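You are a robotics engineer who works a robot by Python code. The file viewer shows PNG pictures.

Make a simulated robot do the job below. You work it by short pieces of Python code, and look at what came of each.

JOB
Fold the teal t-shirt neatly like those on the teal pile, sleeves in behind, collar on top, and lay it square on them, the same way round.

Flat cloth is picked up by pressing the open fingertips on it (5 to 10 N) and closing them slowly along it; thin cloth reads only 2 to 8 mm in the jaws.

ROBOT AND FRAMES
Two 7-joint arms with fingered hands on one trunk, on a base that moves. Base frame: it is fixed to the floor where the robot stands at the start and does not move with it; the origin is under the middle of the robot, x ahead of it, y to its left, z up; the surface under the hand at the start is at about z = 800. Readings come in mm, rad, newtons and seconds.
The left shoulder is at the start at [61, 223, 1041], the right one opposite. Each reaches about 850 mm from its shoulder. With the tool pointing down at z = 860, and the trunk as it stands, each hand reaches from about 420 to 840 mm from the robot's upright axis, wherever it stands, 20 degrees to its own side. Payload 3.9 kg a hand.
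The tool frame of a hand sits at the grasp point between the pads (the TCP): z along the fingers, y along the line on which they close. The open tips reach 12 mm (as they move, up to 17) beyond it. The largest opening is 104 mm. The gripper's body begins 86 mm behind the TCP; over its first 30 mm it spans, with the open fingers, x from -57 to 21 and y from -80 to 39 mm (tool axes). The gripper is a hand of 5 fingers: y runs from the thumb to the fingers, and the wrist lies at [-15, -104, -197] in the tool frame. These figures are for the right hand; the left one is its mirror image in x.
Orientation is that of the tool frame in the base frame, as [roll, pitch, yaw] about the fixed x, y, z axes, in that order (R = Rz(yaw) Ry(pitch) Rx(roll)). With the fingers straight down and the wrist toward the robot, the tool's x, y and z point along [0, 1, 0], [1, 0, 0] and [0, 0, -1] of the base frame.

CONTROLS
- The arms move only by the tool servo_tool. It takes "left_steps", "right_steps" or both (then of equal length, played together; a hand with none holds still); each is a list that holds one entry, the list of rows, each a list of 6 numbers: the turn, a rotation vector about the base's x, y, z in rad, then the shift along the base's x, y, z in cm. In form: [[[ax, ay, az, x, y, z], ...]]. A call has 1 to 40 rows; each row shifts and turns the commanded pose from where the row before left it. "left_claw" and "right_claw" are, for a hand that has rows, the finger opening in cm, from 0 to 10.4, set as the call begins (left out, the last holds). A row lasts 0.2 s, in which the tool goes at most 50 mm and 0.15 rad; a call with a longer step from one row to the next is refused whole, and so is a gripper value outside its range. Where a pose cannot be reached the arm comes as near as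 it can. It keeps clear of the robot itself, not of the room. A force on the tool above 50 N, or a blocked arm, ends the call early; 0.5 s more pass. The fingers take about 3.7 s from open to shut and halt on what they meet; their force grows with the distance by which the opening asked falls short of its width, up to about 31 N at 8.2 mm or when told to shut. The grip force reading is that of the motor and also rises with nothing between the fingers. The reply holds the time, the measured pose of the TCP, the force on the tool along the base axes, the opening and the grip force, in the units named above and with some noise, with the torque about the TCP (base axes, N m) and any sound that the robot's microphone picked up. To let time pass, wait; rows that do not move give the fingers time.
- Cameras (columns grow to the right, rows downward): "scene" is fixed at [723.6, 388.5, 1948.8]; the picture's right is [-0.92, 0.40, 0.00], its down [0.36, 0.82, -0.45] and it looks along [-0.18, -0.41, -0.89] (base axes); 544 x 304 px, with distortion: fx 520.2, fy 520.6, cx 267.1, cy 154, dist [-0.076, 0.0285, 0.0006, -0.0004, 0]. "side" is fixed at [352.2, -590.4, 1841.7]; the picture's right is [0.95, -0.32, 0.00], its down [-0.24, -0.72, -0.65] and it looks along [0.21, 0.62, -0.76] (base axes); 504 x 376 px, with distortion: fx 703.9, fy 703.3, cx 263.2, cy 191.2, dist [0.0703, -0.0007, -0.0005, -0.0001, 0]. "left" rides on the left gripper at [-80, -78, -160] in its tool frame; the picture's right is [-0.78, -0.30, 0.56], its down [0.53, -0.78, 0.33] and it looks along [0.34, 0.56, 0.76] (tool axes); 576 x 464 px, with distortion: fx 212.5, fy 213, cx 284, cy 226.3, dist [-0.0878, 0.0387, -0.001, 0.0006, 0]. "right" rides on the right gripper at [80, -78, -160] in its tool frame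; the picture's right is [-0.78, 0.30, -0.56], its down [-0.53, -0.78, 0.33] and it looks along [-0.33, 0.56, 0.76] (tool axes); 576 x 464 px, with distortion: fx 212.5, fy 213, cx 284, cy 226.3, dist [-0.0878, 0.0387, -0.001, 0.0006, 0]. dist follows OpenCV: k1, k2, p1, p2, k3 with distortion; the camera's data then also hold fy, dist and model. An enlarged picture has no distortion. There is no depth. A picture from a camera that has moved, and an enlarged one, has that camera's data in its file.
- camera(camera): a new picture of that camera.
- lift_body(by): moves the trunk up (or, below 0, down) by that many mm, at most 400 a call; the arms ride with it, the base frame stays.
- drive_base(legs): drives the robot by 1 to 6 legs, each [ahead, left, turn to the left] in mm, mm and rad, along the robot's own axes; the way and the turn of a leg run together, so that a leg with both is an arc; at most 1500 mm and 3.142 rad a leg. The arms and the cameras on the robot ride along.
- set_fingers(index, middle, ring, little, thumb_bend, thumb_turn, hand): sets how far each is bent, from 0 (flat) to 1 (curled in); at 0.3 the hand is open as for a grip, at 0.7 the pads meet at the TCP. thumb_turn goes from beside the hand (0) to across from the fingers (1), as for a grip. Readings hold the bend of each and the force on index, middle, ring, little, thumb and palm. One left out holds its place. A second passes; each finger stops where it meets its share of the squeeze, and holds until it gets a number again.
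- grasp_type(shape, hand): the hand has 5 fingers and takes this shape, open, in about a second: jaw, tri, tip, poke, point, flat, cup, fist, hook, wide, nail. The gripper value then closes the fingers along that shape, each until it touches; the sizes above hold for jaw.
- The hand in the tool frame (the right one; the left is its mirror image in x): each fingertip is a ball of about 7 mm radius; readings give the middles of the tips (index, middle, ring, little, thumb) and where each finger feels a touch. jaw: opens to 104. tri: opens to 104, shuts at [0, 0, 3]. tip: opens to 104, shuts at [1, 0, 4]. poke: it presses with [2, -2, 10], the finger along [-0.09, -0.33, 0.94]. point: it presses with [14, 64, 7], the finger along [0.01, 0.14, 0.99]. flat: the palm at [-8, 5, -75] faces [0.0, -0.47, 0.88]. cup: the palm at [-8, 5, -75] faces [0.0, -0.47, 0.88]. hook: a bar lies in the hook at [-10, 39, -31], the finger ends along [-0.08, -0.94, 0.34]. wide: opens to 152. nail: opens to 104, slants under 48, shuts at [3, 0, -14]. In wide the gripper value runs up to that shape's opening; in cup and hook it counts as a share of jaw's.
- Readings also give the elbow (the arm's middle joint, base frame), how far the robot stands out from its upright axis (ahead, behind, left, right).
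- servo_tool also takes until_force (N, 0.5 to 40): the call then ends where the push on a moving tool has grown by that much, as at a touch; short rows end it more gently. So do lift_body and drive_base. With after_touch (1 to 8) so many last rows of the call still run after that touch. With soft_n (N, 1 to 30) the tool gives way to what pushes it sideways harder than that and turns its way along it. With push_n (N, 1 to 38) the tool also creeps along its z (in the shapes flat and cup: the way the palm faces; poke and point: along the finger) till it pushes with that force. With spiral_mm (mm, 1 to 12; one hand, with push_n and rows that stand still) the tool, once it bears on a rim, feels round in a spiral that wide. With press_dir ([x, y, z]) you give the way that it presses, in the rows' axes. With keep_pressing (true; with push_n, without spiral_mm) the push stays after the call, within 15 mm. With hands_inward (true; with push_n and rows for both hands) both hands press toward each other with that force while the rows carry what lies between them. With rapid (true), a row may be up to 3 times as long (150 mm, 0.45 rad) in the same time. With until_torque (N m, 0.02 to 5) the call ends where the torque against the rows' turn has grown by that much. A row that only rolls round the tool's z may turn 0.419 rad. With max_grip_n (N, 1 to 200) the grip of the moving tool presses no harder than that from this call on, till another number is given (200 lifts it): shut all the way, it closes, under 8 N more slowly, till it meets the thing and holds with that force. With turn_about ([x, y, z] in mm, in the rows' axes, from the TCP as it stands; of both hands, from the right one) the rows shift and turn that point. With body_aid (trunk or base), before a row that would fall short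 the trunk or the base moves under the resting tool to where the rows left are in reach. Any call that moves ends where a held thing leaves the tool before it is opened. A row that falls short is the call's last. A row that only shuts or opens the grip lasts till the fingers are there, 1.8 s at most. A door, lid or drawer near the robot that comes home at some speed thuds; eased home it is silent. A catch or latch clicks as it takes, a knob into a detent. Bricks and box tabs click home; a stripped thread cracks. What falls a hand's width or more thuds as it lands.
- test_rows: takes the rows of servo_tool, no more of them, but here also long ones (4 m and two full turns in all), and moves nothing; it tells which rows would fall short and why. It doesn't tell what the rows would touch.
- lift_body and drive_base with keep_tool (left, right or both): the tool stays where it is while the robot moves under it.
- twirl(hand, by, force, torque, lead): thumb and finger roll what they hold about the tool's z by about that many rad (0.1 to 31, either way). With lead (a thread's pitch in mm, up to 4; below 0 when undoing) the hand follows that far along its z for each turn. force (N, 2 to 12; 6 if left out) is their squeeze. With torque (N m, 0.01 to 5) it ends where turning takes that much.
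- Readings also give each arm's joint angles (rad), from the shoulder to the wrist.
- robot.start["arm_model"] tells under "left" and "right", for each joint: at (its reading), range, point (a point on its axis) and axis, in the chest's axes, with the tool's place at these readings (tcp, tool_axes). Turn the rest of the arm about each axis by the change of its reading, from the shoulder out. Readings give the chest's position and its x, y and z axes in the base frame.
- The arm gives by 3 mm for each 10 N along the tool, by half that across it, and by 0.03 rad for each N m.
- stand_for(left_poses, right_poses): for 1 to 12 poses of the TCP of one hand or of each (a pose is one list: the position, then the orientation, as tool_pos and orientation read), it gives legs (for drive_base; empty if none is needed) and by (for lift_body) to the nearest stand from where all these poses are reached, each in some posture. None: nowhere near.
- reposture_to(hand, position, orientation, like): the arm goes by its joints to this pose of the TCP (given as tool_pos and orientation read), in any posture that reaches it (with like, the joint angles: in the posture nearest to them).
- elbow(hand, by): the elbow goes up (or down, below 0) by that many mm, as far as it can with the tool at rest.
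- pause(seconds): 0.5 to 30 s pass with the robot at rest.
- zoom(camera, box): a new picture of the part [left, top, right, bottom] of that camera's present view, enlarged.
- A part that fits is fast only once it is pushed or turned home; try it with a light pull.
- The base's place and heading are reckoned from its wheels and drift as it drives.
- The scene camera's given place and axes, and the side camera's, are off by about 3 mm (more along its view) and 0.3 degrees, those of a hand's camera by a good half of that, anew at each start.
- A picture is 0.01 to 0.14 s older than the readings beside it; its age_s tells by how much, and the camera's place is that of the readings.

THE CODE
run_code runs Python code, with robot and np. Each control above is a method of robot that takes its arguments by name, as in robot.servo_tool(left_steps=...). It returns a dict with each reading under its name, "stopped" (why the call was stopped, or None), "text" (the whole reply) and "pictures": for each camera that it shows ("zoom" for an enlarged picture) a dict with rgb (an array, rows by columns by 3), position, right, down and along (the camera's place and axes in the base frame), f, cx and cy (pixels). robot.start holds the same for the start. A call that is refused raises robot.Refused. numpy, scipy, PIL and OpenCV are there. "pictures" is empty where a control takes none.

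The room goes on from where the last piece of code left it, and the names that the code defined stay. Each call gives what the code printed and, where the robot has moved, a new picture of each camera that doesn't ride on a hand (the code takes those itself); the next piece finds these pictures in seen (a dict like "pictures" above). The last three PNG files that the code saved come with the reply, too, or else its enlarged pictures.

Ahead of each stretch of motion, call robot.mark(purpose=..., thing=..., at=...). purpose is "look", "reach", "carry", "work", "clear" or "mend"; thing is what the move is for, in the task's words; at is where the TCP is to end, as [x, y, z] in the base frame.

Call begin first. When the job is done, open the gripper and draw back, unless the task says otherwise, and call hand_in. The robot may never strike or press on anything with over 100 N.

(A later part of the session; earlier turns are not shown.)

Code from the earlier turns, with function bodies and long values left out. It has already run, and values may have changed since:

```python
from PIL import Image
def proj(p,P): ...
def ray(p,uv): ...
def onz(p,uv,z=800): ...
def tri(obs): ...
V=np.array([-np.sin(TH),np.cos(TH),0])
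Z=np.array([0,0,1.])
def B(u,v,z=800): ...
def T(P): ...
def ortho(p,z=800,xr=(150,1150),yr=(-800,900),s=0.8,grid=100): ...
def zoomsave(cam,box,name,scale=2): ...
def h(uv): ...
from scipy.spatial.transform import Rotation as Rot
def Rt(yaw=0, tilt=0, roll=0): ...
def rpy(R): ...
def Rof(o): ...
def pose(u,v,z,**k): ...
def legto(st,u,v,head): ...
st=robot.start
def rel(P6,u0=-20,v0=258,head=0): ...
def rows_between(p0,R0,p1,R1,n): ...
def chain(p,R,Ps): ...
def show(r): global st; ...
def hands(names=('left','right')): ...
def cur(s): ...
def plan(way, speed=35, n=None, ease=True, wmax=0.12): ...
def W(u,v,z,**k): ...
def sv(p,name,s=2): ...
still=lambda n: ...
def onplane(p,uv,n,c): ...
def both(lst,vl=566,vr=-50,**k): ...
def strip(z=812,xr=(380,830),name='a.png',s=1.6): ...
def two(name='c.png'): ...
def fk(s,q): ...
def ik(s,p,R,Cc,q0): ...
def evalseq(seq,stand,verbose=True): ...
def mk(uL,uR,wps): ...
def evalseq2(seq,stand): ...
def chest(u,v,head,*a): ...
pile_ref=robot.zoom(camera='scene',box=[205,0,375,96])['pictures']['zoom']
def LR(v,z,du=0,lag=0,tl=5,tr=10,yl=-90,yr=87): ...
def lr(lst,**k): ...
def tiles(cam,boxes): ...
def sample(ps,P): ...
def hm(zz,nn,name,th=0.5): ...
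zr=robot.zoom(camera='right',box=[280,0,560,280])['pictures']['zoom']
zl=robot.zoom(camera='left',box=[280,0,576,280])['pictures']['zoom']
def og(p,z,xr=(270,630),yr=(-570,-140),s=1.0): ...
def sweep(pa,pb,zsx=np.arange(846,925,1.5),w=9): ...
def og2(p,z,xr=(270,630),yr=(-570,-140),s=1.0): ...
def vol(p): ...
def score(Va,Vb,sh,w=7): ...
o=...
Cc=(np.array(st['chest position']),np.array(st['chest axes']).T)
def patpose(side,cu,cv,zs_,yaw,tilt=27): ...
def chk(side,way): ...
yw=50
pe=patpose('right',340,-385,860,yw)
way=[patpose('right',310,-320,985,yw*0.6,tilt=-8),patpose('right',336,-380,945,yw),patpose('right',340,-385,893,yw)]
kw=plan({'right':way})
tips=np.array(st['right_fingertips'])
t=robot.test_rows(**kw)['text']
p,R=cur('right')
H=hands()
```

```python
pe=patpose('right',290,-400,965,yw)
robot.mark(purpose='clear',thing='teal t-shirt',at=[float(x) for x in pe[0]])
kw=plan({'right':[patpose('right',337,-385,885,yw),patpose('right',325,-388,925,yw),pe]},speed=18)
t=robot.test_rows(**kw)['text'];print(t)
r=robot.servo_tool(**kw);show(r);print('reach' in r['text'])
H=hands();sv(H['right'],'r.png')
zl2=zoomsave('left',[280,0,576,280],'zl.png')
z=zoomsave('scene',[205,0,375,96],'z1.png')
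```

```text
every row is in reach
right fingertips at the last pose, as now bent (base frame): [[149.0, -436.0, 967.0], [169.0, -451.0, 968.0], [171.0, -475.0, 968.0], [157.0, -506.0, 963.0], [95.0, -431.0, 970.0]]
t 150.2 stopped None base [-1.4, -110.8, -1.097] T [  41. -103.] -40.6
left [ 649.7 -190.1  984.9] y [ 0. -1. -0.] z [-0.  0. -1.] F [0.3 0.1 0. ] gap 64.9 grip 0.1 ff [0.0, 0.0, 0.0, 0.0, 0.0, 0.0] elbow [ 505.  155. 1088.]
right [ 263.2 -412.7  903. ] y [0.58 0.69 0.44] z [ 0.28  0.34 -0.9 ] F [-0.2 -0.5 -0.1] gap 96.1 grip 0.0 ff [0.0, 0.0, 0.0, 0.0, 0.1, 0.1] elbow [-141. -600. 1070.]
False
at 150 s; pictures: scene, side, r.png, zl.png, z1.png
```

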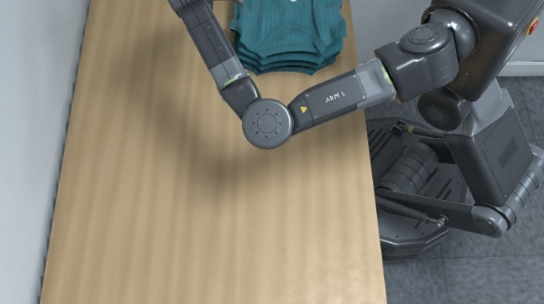

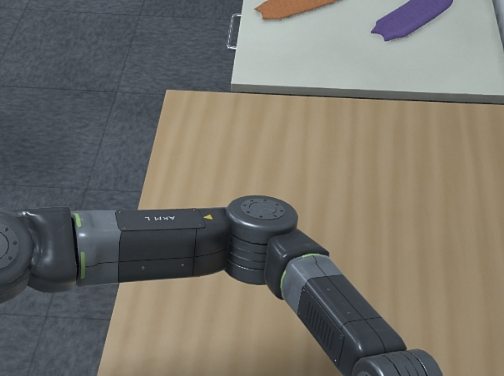

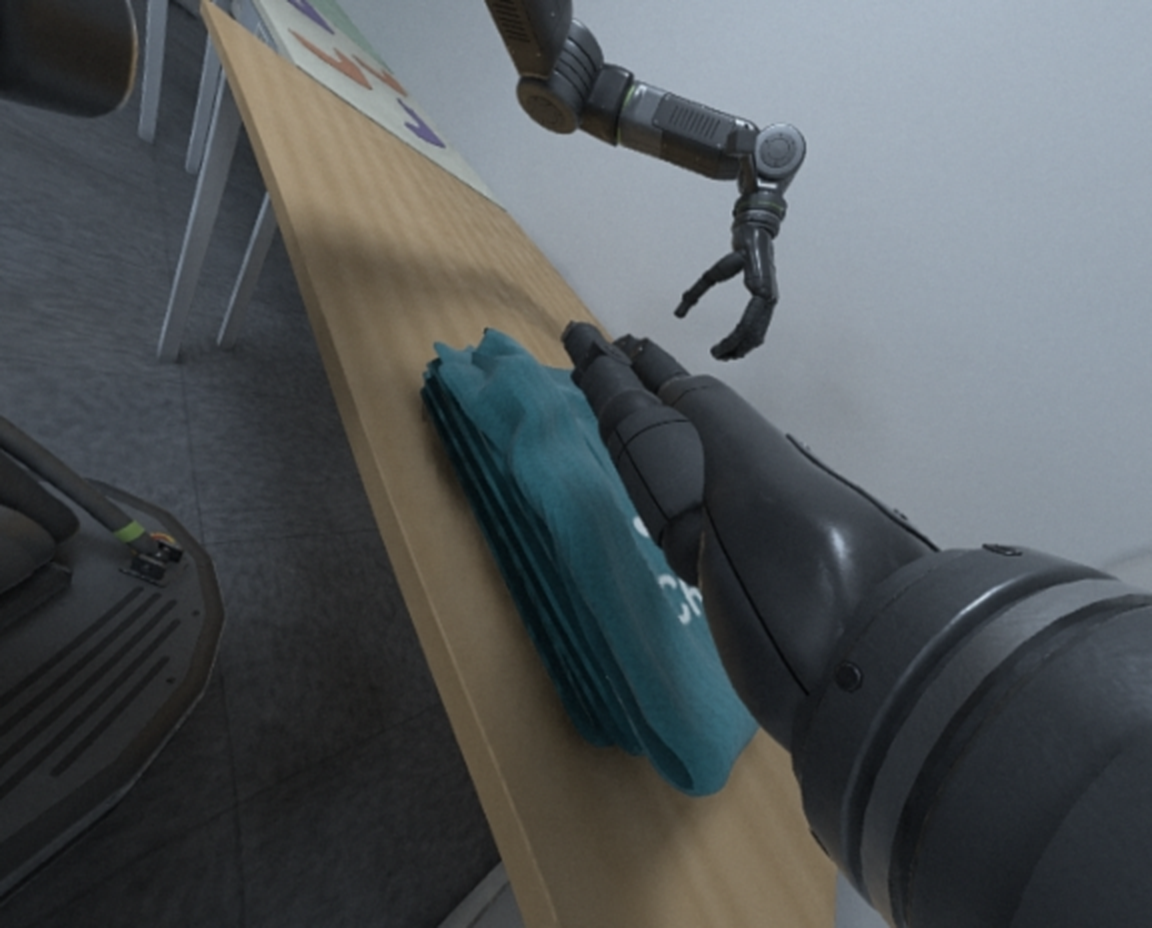

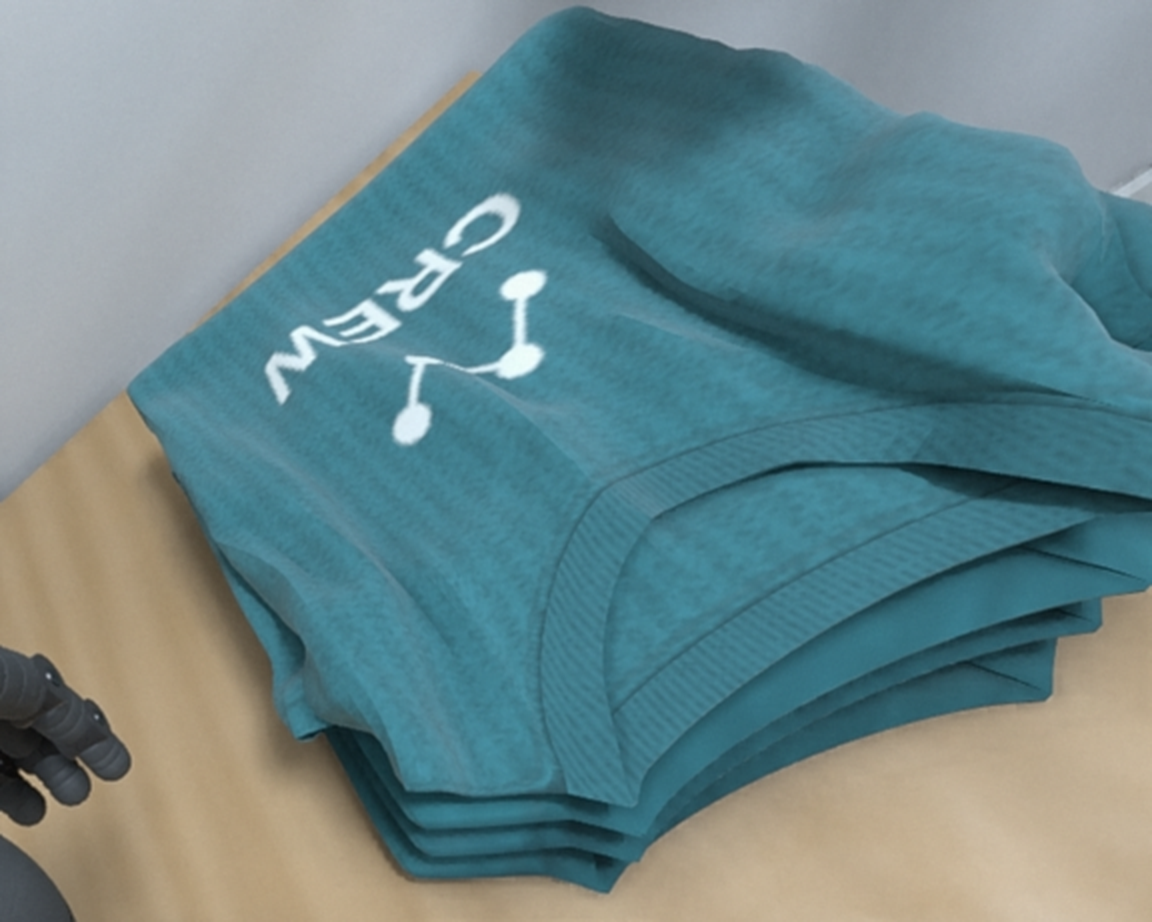

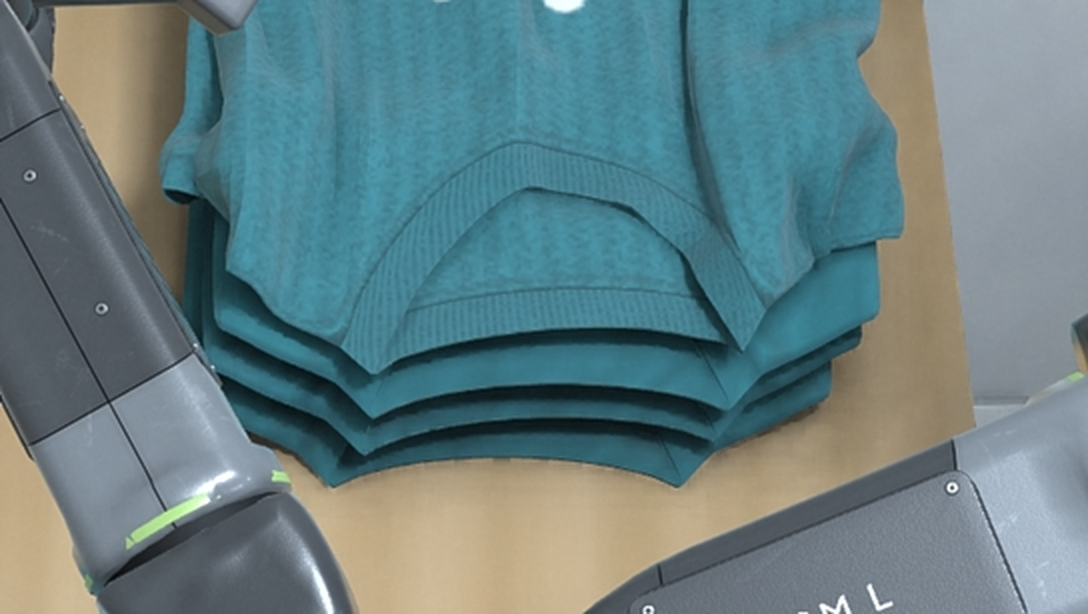

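```python
zr2=zoomsave('right',[170,140,420,420],'zr.png')
for uv in ((585,8),(700,38),(800,58),(880,105),(925,113),(1060,145)):
    d=T(ray(zl2,h(uv)));o=T(zl2['position'])
    print(uv,[(o+d*(uu-o[0])/d[0]).round().tolist() for uu in (310,320,335)])
print(T(zr2['position']))
ims=[ortho(p,z=875,xr=(240,660),yr=(-600,-120),s=1.3,grid=50) for p in (zl2,z)]
o=Image.new('RGB',(ims[0].width*2,ims[0].height))
o.paste(ims[0],(0,0));o.paste(ims[1],(ims[0].width,0));o.save('o.png')
sv(pile_ref,'ref.png')
```

```text
(585, 8) [[310.0, -503.0, 891.0], [320.0, -488.0, 901.0], [335.0, -466.0, 916.0]]
(700, 38) [[310.0, -432.0, 890.0], [320.0, -420.0, 900.0], [335.0, -401.0, 915.0]]
(800, 58) [[310.0, -383.0, 892.0], [320.0, -372.0, 901.0], [335.0, -357.0, 916.0]]
(880, 105) [[310.0, -347.0, 883.0], [320.0, -338.0, 893.0], [335.0, -324.0, 908.0]]
(925, 113) [[310.0, -331.0, 884.0], [320.0, -322.0, 894.0], [335.0, -310.0, 910.0]]
(1060, 145) [[310.0, -287.0, 885.0], [320.0, -281.0, 895.0], [335.0, -271.0, 910.0]]
[ 111.39881526 -469.00613424 1011.5       ]
at 150 s; pictures: zr.png, o.png, ref.png
```

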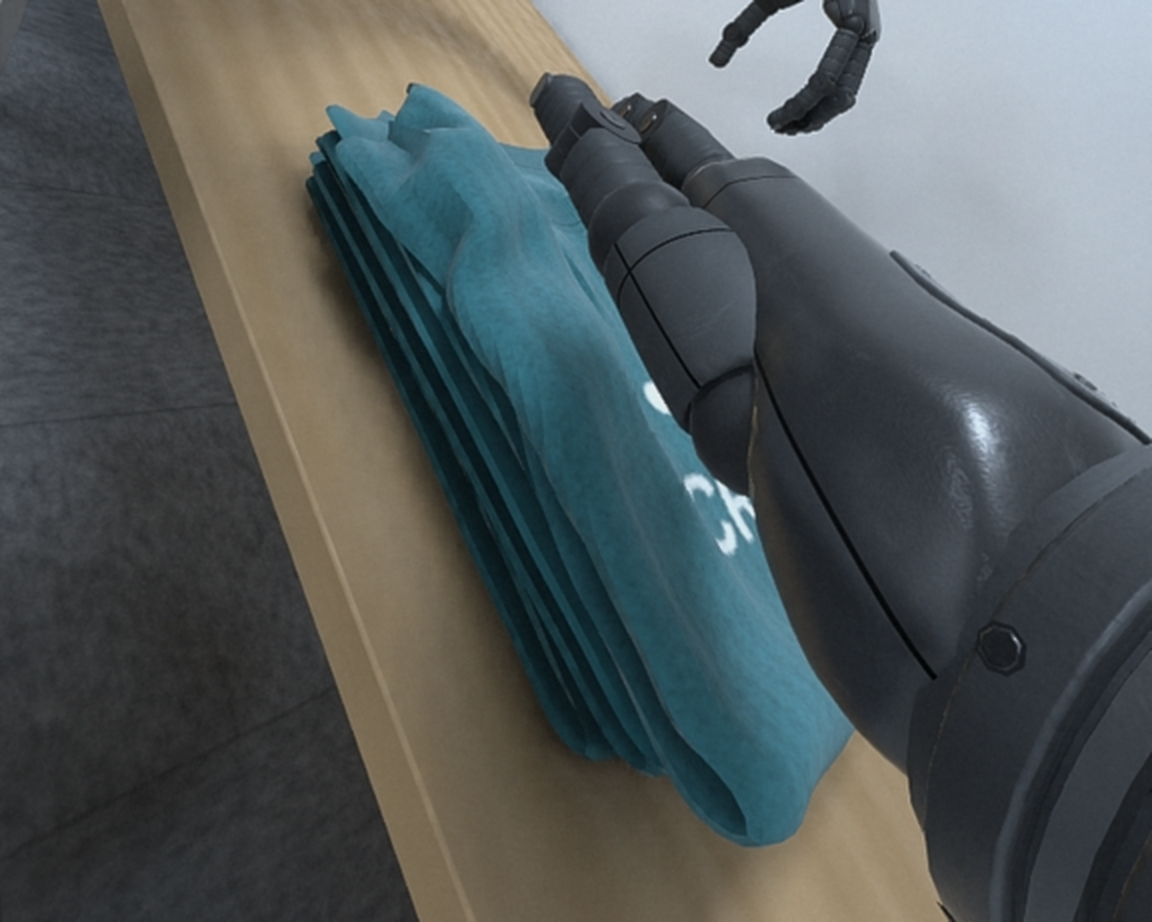

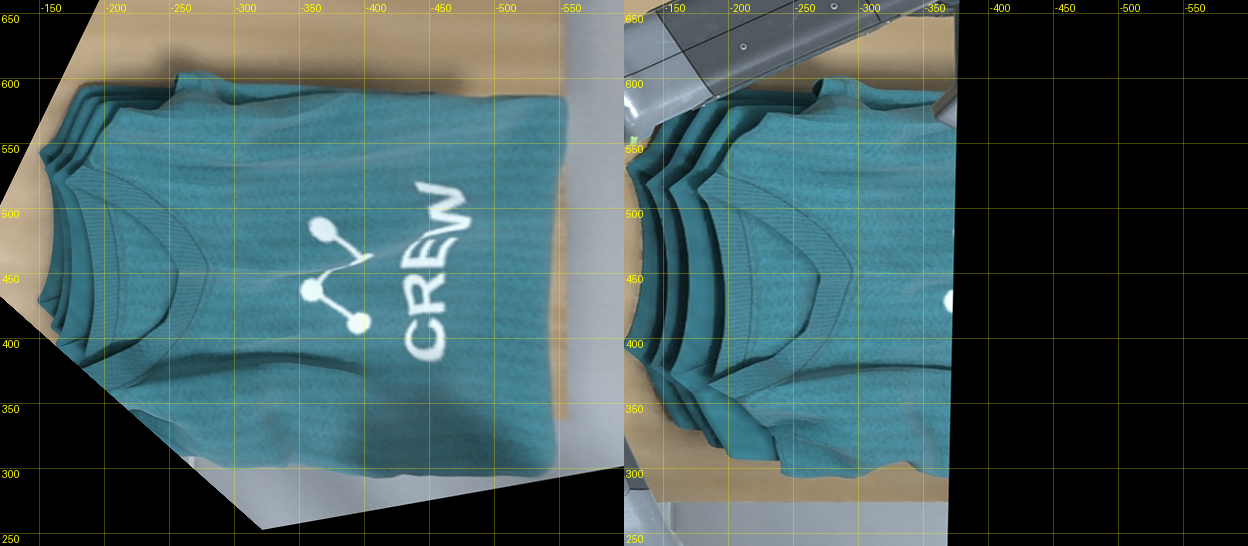

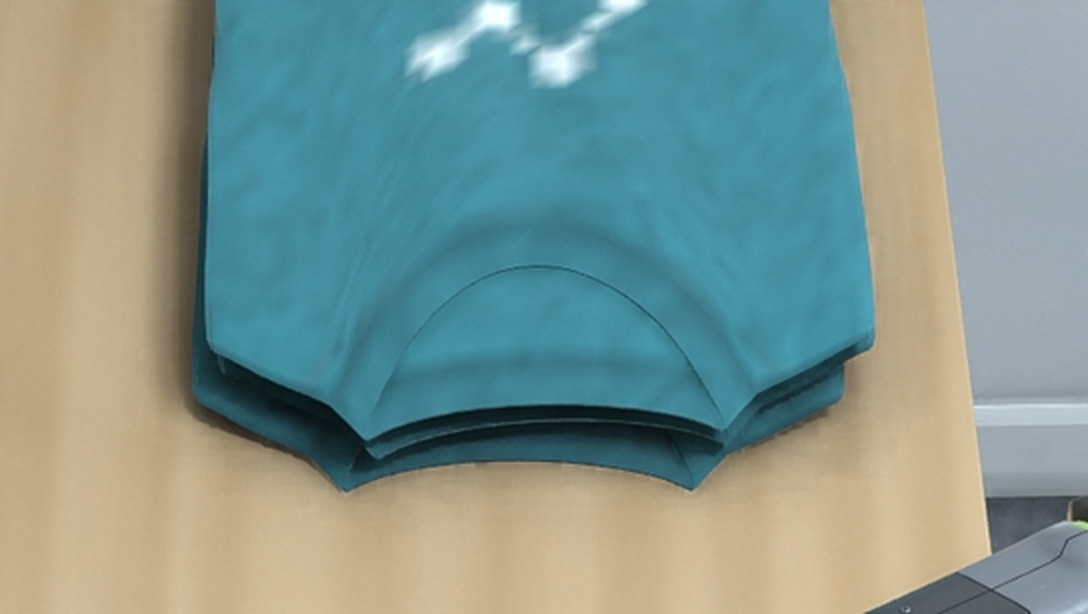

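```python
def onu(p,uv,uu):
    d=T(ray(p,h(uv)));o=T(p['position']);return (o+d*(uu-o[0])/d[0]).round().tolist()
def onzz(p,uv,zz):
    d=T(ray(p,h(uv)));o=T(p['position']);return (o+d*(zz-o[2])/d[2]).round().tolist()
for nm,uv in (('mine loop end',(746,836)),('mine outer',(790,838)),('top',(660,775)),('2nd',(632,768)),('low',(600,758))):
    print(nm,[onu(zr2,uv,uu) for uu in (300,310,320)])
print('collar tips far')
for nm,a,b in (('mine',(376,372),(632,806)),('top',(374,417),(642,835)),('2nd',(368,453),(638,860)),('low',(333,486),(610,890))):
    X,e=tri([(z,h(a)),(zl2,h(b))]);print(nm,T(X).round(1),e)
for nm,a,zz in (('ref top far',(370,441),850),('ref top near',(722,430),850),('ref 2nd far',(378,458),832),('ref low far',(346,490),814),('ref low near',(692,489),814)):
    print(nm,onzz(pile_ref,a,zz))
for nm,a,zz in (('top far',(374,417),850),('top near',(728,408),850),('2nd far',(368,453),832),('low far',(333,486),814),('low near',(680,486),814),('mine far',(376,372),862),('mine near',(744,349),880)):
    print(nm,onzz(z,a,zz))
```

```text
mine loop end [[300.0, -535.0, 868.0], [310.0, -538.0, 860.0], [320.0, -542.0, 853.0]]
mine outer [[300.0, -538.0, 880.0], [310.0, -542.0, 873.0], [320.0, -546.0, 866.0]]
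top [[300.0, -514.0, 851.0], [310.0, -516.0, 842.0], [320.0, -519.0, 834.0]]
2nd [[300.0, -509.0, 842.0], [310.0, -512.0, 833.0], [320.0, -514.0, 824.0]]
low [[300.0, -503.0, 832.0], [310.0, -505.0, 823.0], [320.0, -507.0, 813.0]]
collar tips far
mine [ 517.4 -170.2  881.2] [array([-5.2,  2.2]), array([ 5.4, -5.4])]
top [ 517.8 -164.5  859.6] [array([-4.4,  1.7]), array([ 4.4, -4.1])]
2nd [ 520.7 -160.7  840.4] [array([-4.7,  1.6]), array([ 4.6, -3.9])]
low [ 534.1 -157.3  823.6] [array([-3. ,  0.8]), array([ 2.9, -2.1])]
ref top far [516.0, -161.0, 850.0]
ref top near [372.0, -164.0, 850.0]
ref 2nd far [513.0, -166.0, 832.0]
ref low far [526.0, -163.0, 814.0]
ref low near [382.0, -160.0, 814.0]
top far [514.0, -173.0, 850.0]
top near [369.0, -174.0, 850.0]
2nd far [517.0, -168.0, 832.0]
low far [532.0, -165.0, 814.0]
low near [387.0, -162.0, 814.0]
mine far [513.0, -187.0, 862.0]
mine near [365.0, -181.0, 880.0]
at 150 s; pictures: none, as the robot has not moved
```

```python
def tippose(side,idx,u_,v_,zb,**k):
    R=Rt(**k);t=np.array(st[side+'_fingertips'][idx])
    return (B(u_,v_,zb+7)-R@t,R)
kl=dict(yaw=-90,tilt=-5);kr=dict(yaw=62,tilt=12)
wl=[tippose('left',1,565,-232,935,**kl),tippose('left',1,552,-232,895,**kl),tippose('left',1,552,-232,869,**kl)]
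wr=[tippose('right',1,335,-255,945,**kr),tippose('right',1,338,-234,900,**kr),tippose('right',1,338,-234,869,**kr)]
kw=plan({'left':wl,'right':wr},speed=25)
t=robot.test_rows(**kw)['text'];print(t)
for s,w in (('left',wl),('right',wr)):
    print([T(w[-1][0]+w[-1][1]@np.array(x)).round().tolist() for x in st[s+'_fingertips']]);chk(s,w)
if 'every row is in reach' in t:
    robot.mark(purpose='reach',thing='teal t-shirt (both shoulders, to draw it square on the pile)',at=[float(x) for x in wl[-1][0]])
    r=robot.servo_tool(**kw);show(r);print('reach' in r['text'])
    H=hands();sv(H['right'],'r.png');sv(H['left'],'l.png')
    z=zoomsave('scene',[205,0,375,96],'z1.png')
```

```text
every row is in reach
left fingertips at the last pose, as now bent (base frame): [[408.0, -417.0, 875.0], [423.0, -425.0, 875.0], [438.0, -431.0, 879.0], [452.0, -440.0, 891.0], [444.0, -346.0, 883.0]]
right fingertips at the last pose, as now bent (base frame): [[201.0, -334.0, 880.0], [225.0, -344.0, 875.0], [232.0, -367.0, 880.0], [225.0, -400.0, 883.0], [150.0, -339.0, 894.0]]
[[535.0, -232.0, 876.0], [552.0, -232.0, 876.0], [569.0, -233.0, 880.0], [584.0, -236.0, 891.0], [542.0, -152.0, 883.0]]
   [ 554. -193.  949.] err 0.0 m 0.61 [ 1.17  1.15 -1.05  1.91  1.54 -1.18 -0.18] elb [ 499.  185. 1108.] wr [ 570. -106. 1154.]
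   [ 542. -193.  909.] err 0.0 m 0.57 [ 1.11  1.16 -1.1   1.94  1.47 -1.08 -0.16] elb [ 495.  190. 1099.] wr [ 557. -106. 1114.]
   [ 542. -193.  883.] err 0.0 m 0.59 [ 1.03  1.15 -1.09  1.93  1.43 -1.04 -0.18] elb [ 492.  190. 1087.] wr [ 557. -106. 1088.]
[[312.0, -233.0, 880.0], [338.0, -234.0, 876.0], [353.0, -253.0, 880.0], [359.0, -285.0, 884.0], [267.0, -257.0, 894.0]]
   [ 278. -338.  912.] err 0.0 m 0.49 [ 1.05  0.73 -1.15  2.03  1.73 -1.07 -0.71] elb [ -51. -588. 1033.] wr [ 224. -471. 1083.]
   [ 281. -317.  867.] err 0.0 m 0.51 [ 0.92  0.68 -1.15  2.01  1.6  -1.04 -0.72] elb [ -48. -570.  999.] wr [ 227. -450. 1038.]
   [ 281. -317.  836.] err 0.0 m 0.55 [ 0.85  0.66 -1.14  1.96  1.56 -1.03 -0.78] elb [ -54. -560.  981.] wr [ 227. -450. 1008.]
t 152.8 stopped None base [-1.4, -110.8, -1.097] T [  41. -103.] -40.6
left [ 541.5 -192.7  883.4] y [ 0.   -1.   -0.09] z [ 0.    0.09 -1.  ] F [0.  0.  0.8] gap 64.9 grip 0.1 ff [0.1, 0.0, 0.1, 0.0, 0.1, 0.0] elbow [ 484.  188. 1062.]
right [ 281.5 -316.   836.3] y [0.46 0.86 0.21] z [ 0.1   0.19 -0.98] F [-0.5 -0.4  1.3] gap 96.1 grip 0.1 ff [0.0, 0.1, 0.0, 0.0, 0.0, 0.0] elbow [ -34. -598. 1059.]
False
at 154 s; pictures: scene, side, r.png, l.png, z1.png
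```

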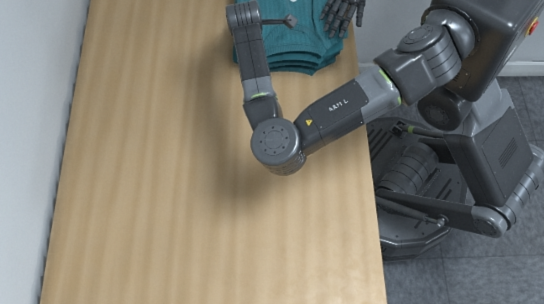

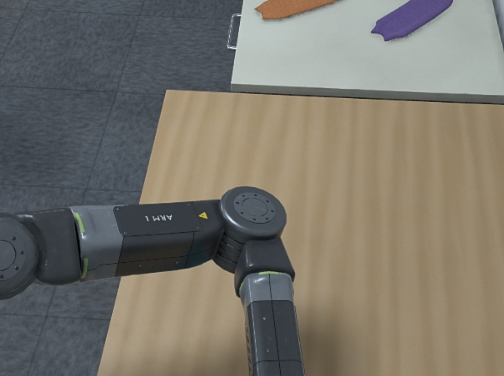

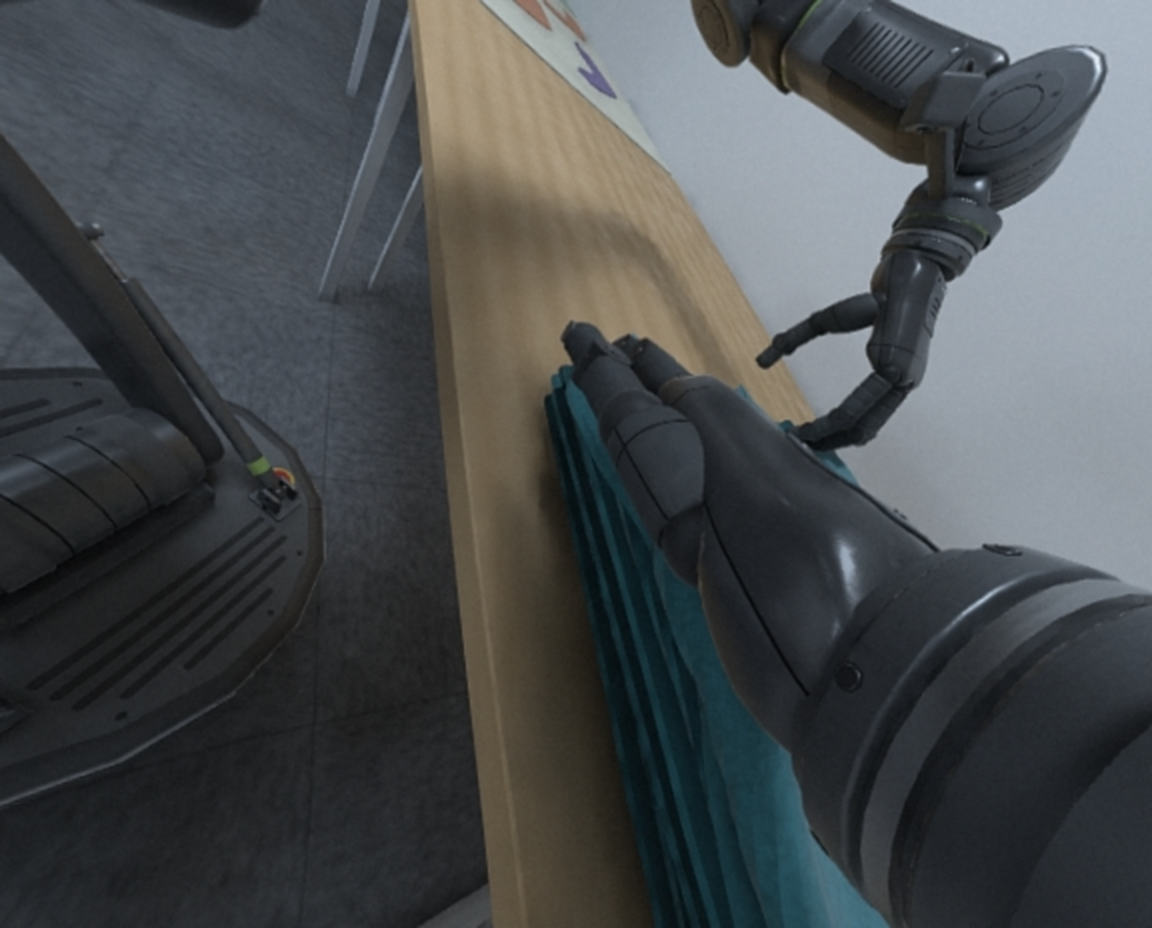

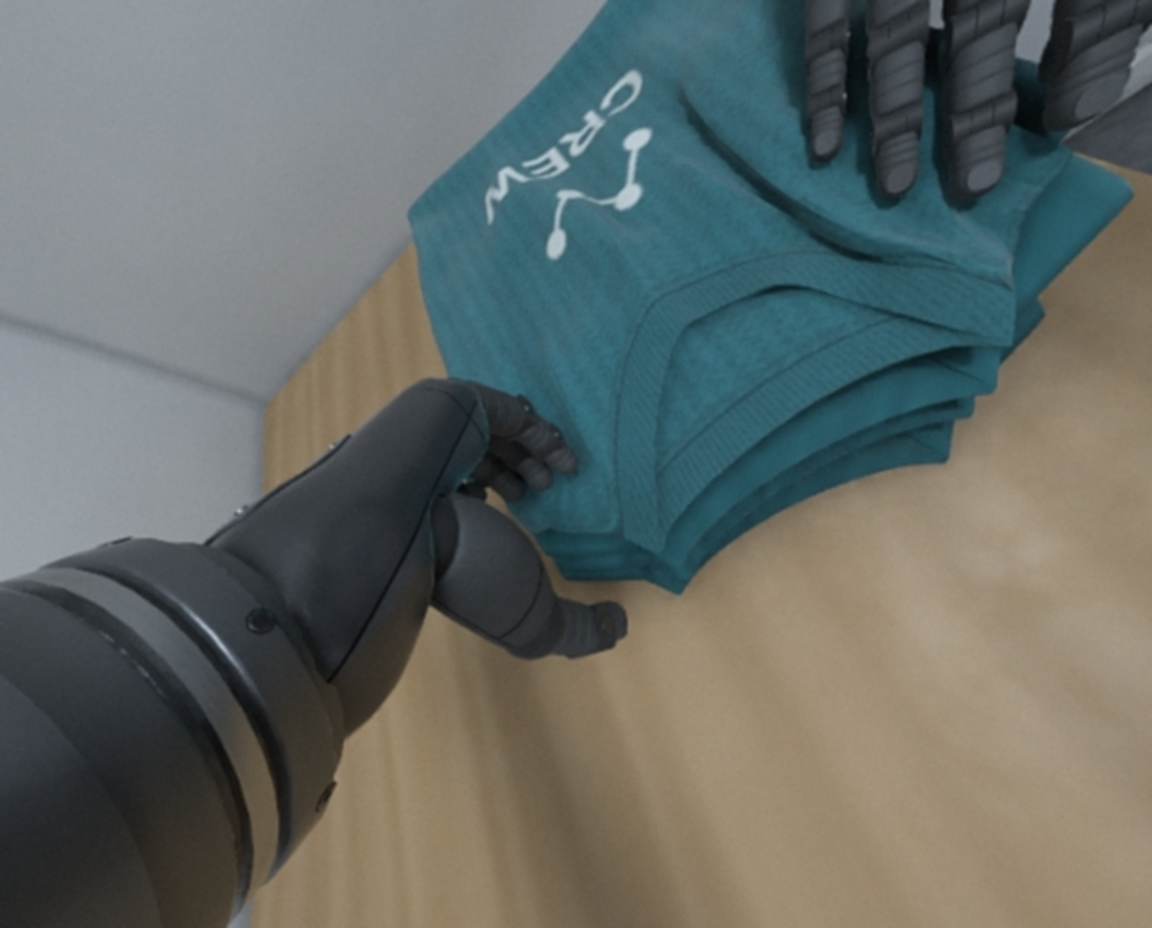

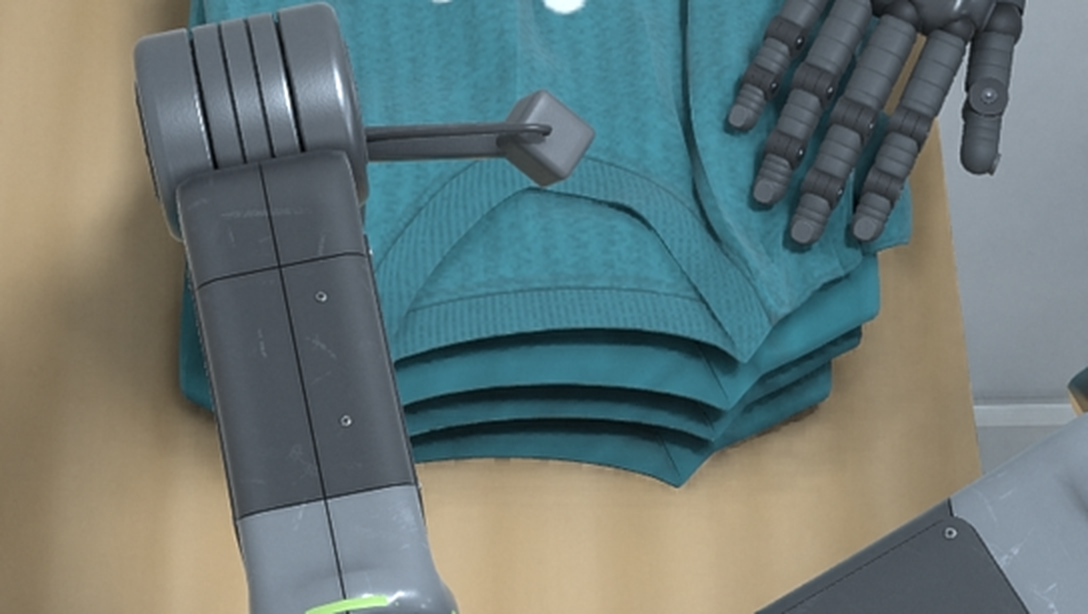

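```python
z_before=z
robot.mark(purpose='work',thing='teal t-shirt (draw it square on the pile)',at=[float(x) for x in cur('left')[0]+V*16-Z*10])
rows=[[0,0,0,0,0,0]]*8+[[0,0,0,*[float(x) for x in V*d/10]] for d in (1.5,2.5,3,3,3,2,1)]
r=robot.servo_tool(left_steps=[rows],right_steps=[rows],push_n=3.5,press_dir=[0,0,-1]);show(r);print(r['text'][:600])
for s in ('left','right'):
    p,R=cur(s);print([T(p+R@np.array(t)).round().tolist() for t in st[s+'_fingertips']])
H=hands();sv(H['right'],'r.png');sv(H['left'],'l.png')
z=zoomsave('scene',[205,0,375,96],'z1.png')
```

```text
t 157.5 stopped None base [-1.4, -110.8, -1.097] T [  41. -103.] -40.6
left [ 541.  -178.2  876.2] y [ 0.   -1.   -0.08] z [ 0.    0.08 -1.  ] F [ 0.2 -1.8  3.3] gap 65.6 grip 0.2 ff [0.0, 0.0, 0.0, 0.1, 0.1, 0.0] elbow [ 478.  203. 1067.]
right [ 280.8 -300.6  827.4] y [0.46 0.86 0.21] z [ 0.1   0.19 -0.98] F [ 0.3 -0.4  2.1] gap 96.1 grip 0.0 ff [0.0, 0.1, 0.0, 0.0, 0.1, 0.1] elbow [ -27. -595. 1052.]
clock: 157.5
left_tool_pos: [432.9, -370.1, 876.2]
left_orientation: [-3.061, -0.005, -0.388]
left_ft_force: [-0.5, -1.7, 3.3]
left_moment: [-0.16, 0.06, -0.04]
left_finger_gap: 65.6
left_grasp_force: 0.2
left_shape: jaw
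left_bend: [0.45, 0.44, 0.45, 0.45, 0.45, 0.99]
left_finger forces: [0.0, 0.0, 0.0, 0.1, 0.1, 0.0]
left_fingertips: [[-6.0, 39.7, 4.1], [11.3, 40.2, 4.3], [27.3, 40.3, -0.6], [43.0, 41.6, -11.9], [0.7, -41.1, 3.4]]
left_joint angles: [0.82, 1.162, -0.859, 1.957, 1.396, -1.084, -0.215]
left_elbow: [519.0, 7.0, 1067.0]
right_tool_pos: [145.7, -384.7, 827.4]
right_orientation: [2
[[535.0, -217.0, 869.0], [552.0, -218.0, 869.0], [568.0, -218.0, 874.0], [584.0, -221.0, 885.0], [542.0, -137.0, 876.0]]
[[312.0, -217.0, 872.0], [338.0, -218.0, 869.0], [351.0, -238.0, 871.0], [358.0, -270.0, 875.0], [267.0, -241.0, 885.0]]
at 159 s; pictures: scene, side, r.png, l.png, z1.png
```

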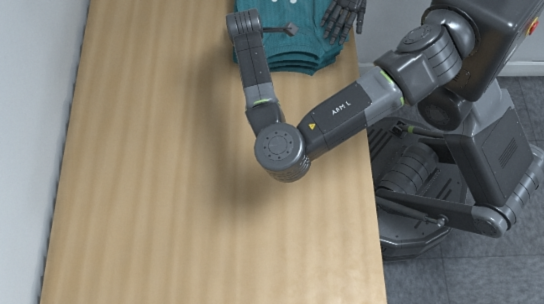

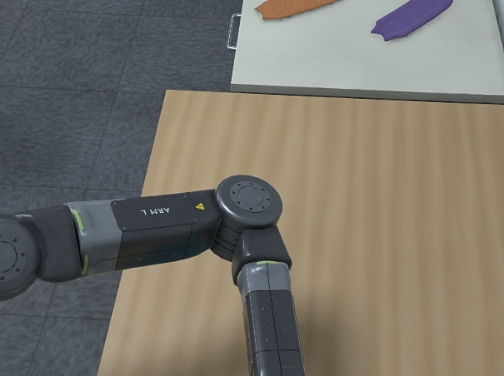

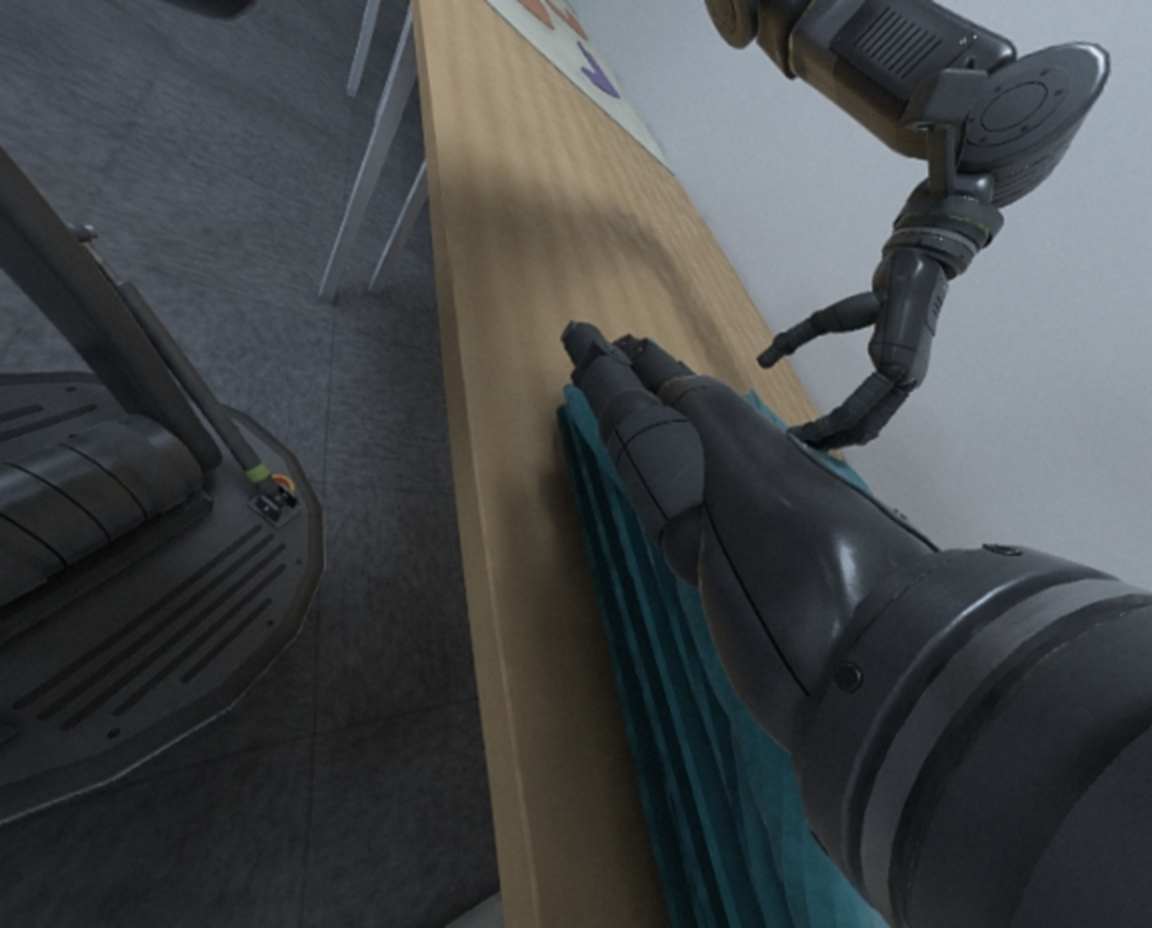

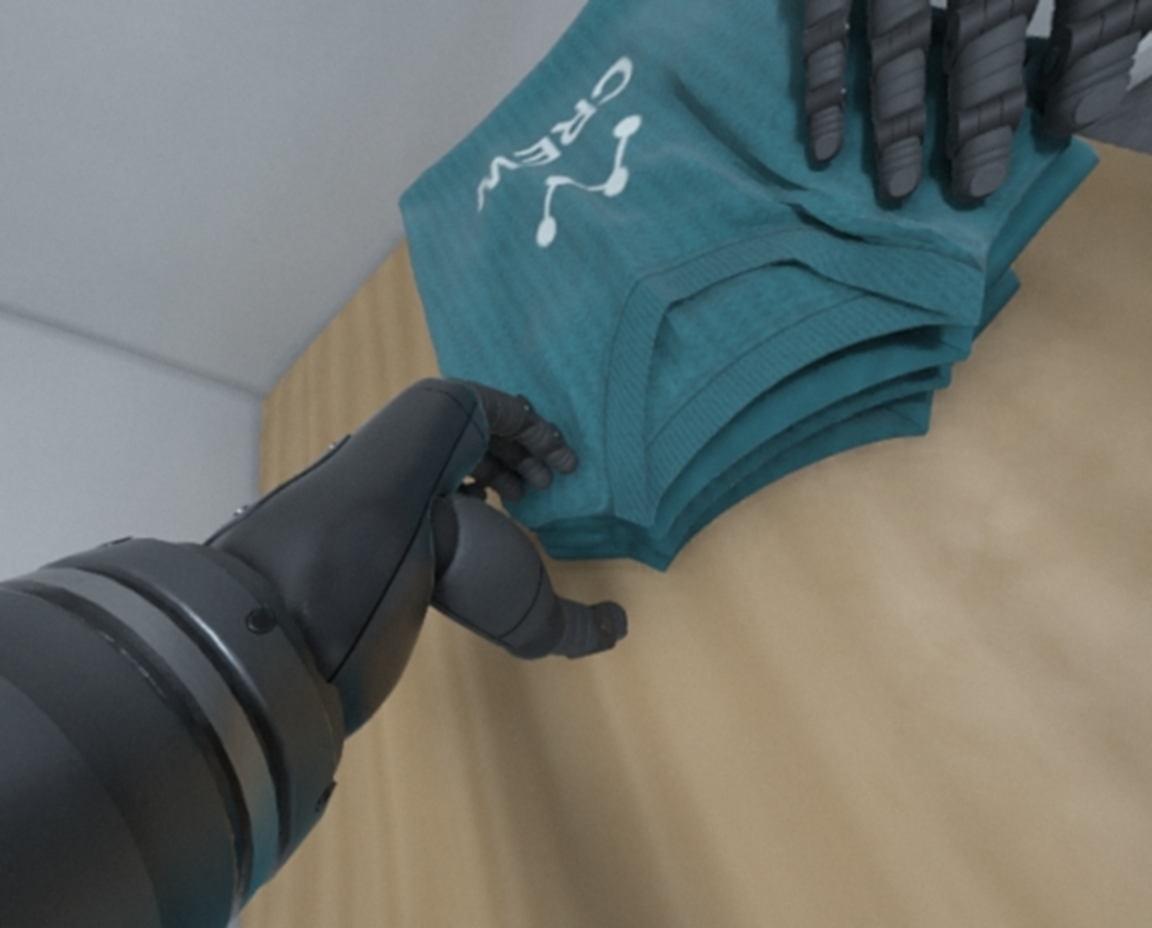

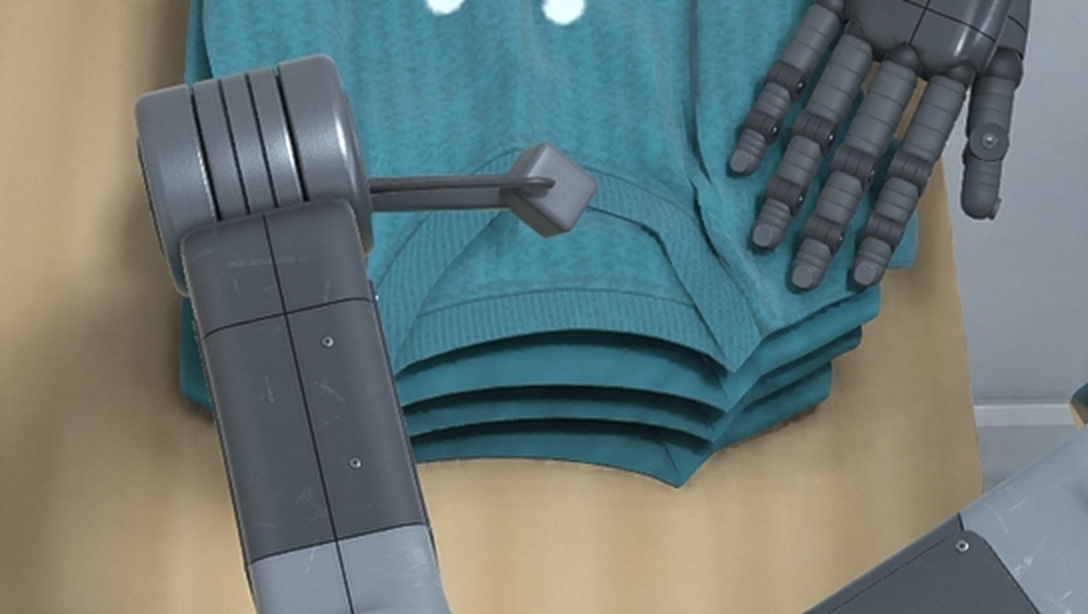

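```python
zA=z;HA=H
rows=[[0,0,0,*[float(x) for x in V*d/10]] for d in (1.5,2.5,3,2.5,1.5,1)]
r=robot.servo_tool(left_steps=[rows],right_steps=[rows],push_n=3.5,press_dir=[0,0,-1]);show(r)
for s in ('left','right'):
    p,R=cur(s);print([T(p+R@np.array(t)).round().tolist() for t in st[s+'_fingertips']])
H=hands();sv(H['left'],'l.png')
ims=[ortho(p['left'],z=868,xr=(240,660),yr=(-600,-120),s=1.3,grid=50) for p in (HA,H)]
o=Image.new('RGB',(ims[0].width*2,ims[0].height))
o.paste(ims[0],(0,0));o.paste(ims[1],(ims[0].width,0));o.save('o.png')
z=zoomsave('scene',[205,0,375,96],'z1.png')
```

```text
t 161.1 stopped None base [-1.4, -110.8, -1.097] T [  41. -103.] -40.6
left [ 541.1 -165.5  875.9] y [-0.   -1.   -0.08] z [ 0.01  0.08 -1.  ] F [-0.7 -1.9  3.6] gap 64.9 grip 0.1 ff [0.1, 0.0, 0.0, 0.0, 0.0, 0.0] elbow [ 474.  215. 1074.]
right [ 281.  -288.3  823.8] y [0.46 0.86 0.22] z [ 0.1   0.19 -0.98] F [ 0.3 -0.8  2.1] gap 96.1 grip 0.1 ff [0.0, 0.0, 0.1, 0.0, 0.0, 0.1] elbow [ -21. -591. 1048.]
[[535.0, -205.0, 869.0], [552.0, -205.0, 869.0], [568.0, -206.0, 873.0], [584.0, -208.0, 885.0], [542.0, -124.0, 876.0]]
[[312.0, -205.0, 869.0], [337.0, -206.0, 867.0], [352.0, -223.0, 868.0], [360.0, -255.0, 875.0], [267.0, -229.0, 881.0]]
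at 161 s; pictures: scene, side, l.png, o.png, z1.png
```

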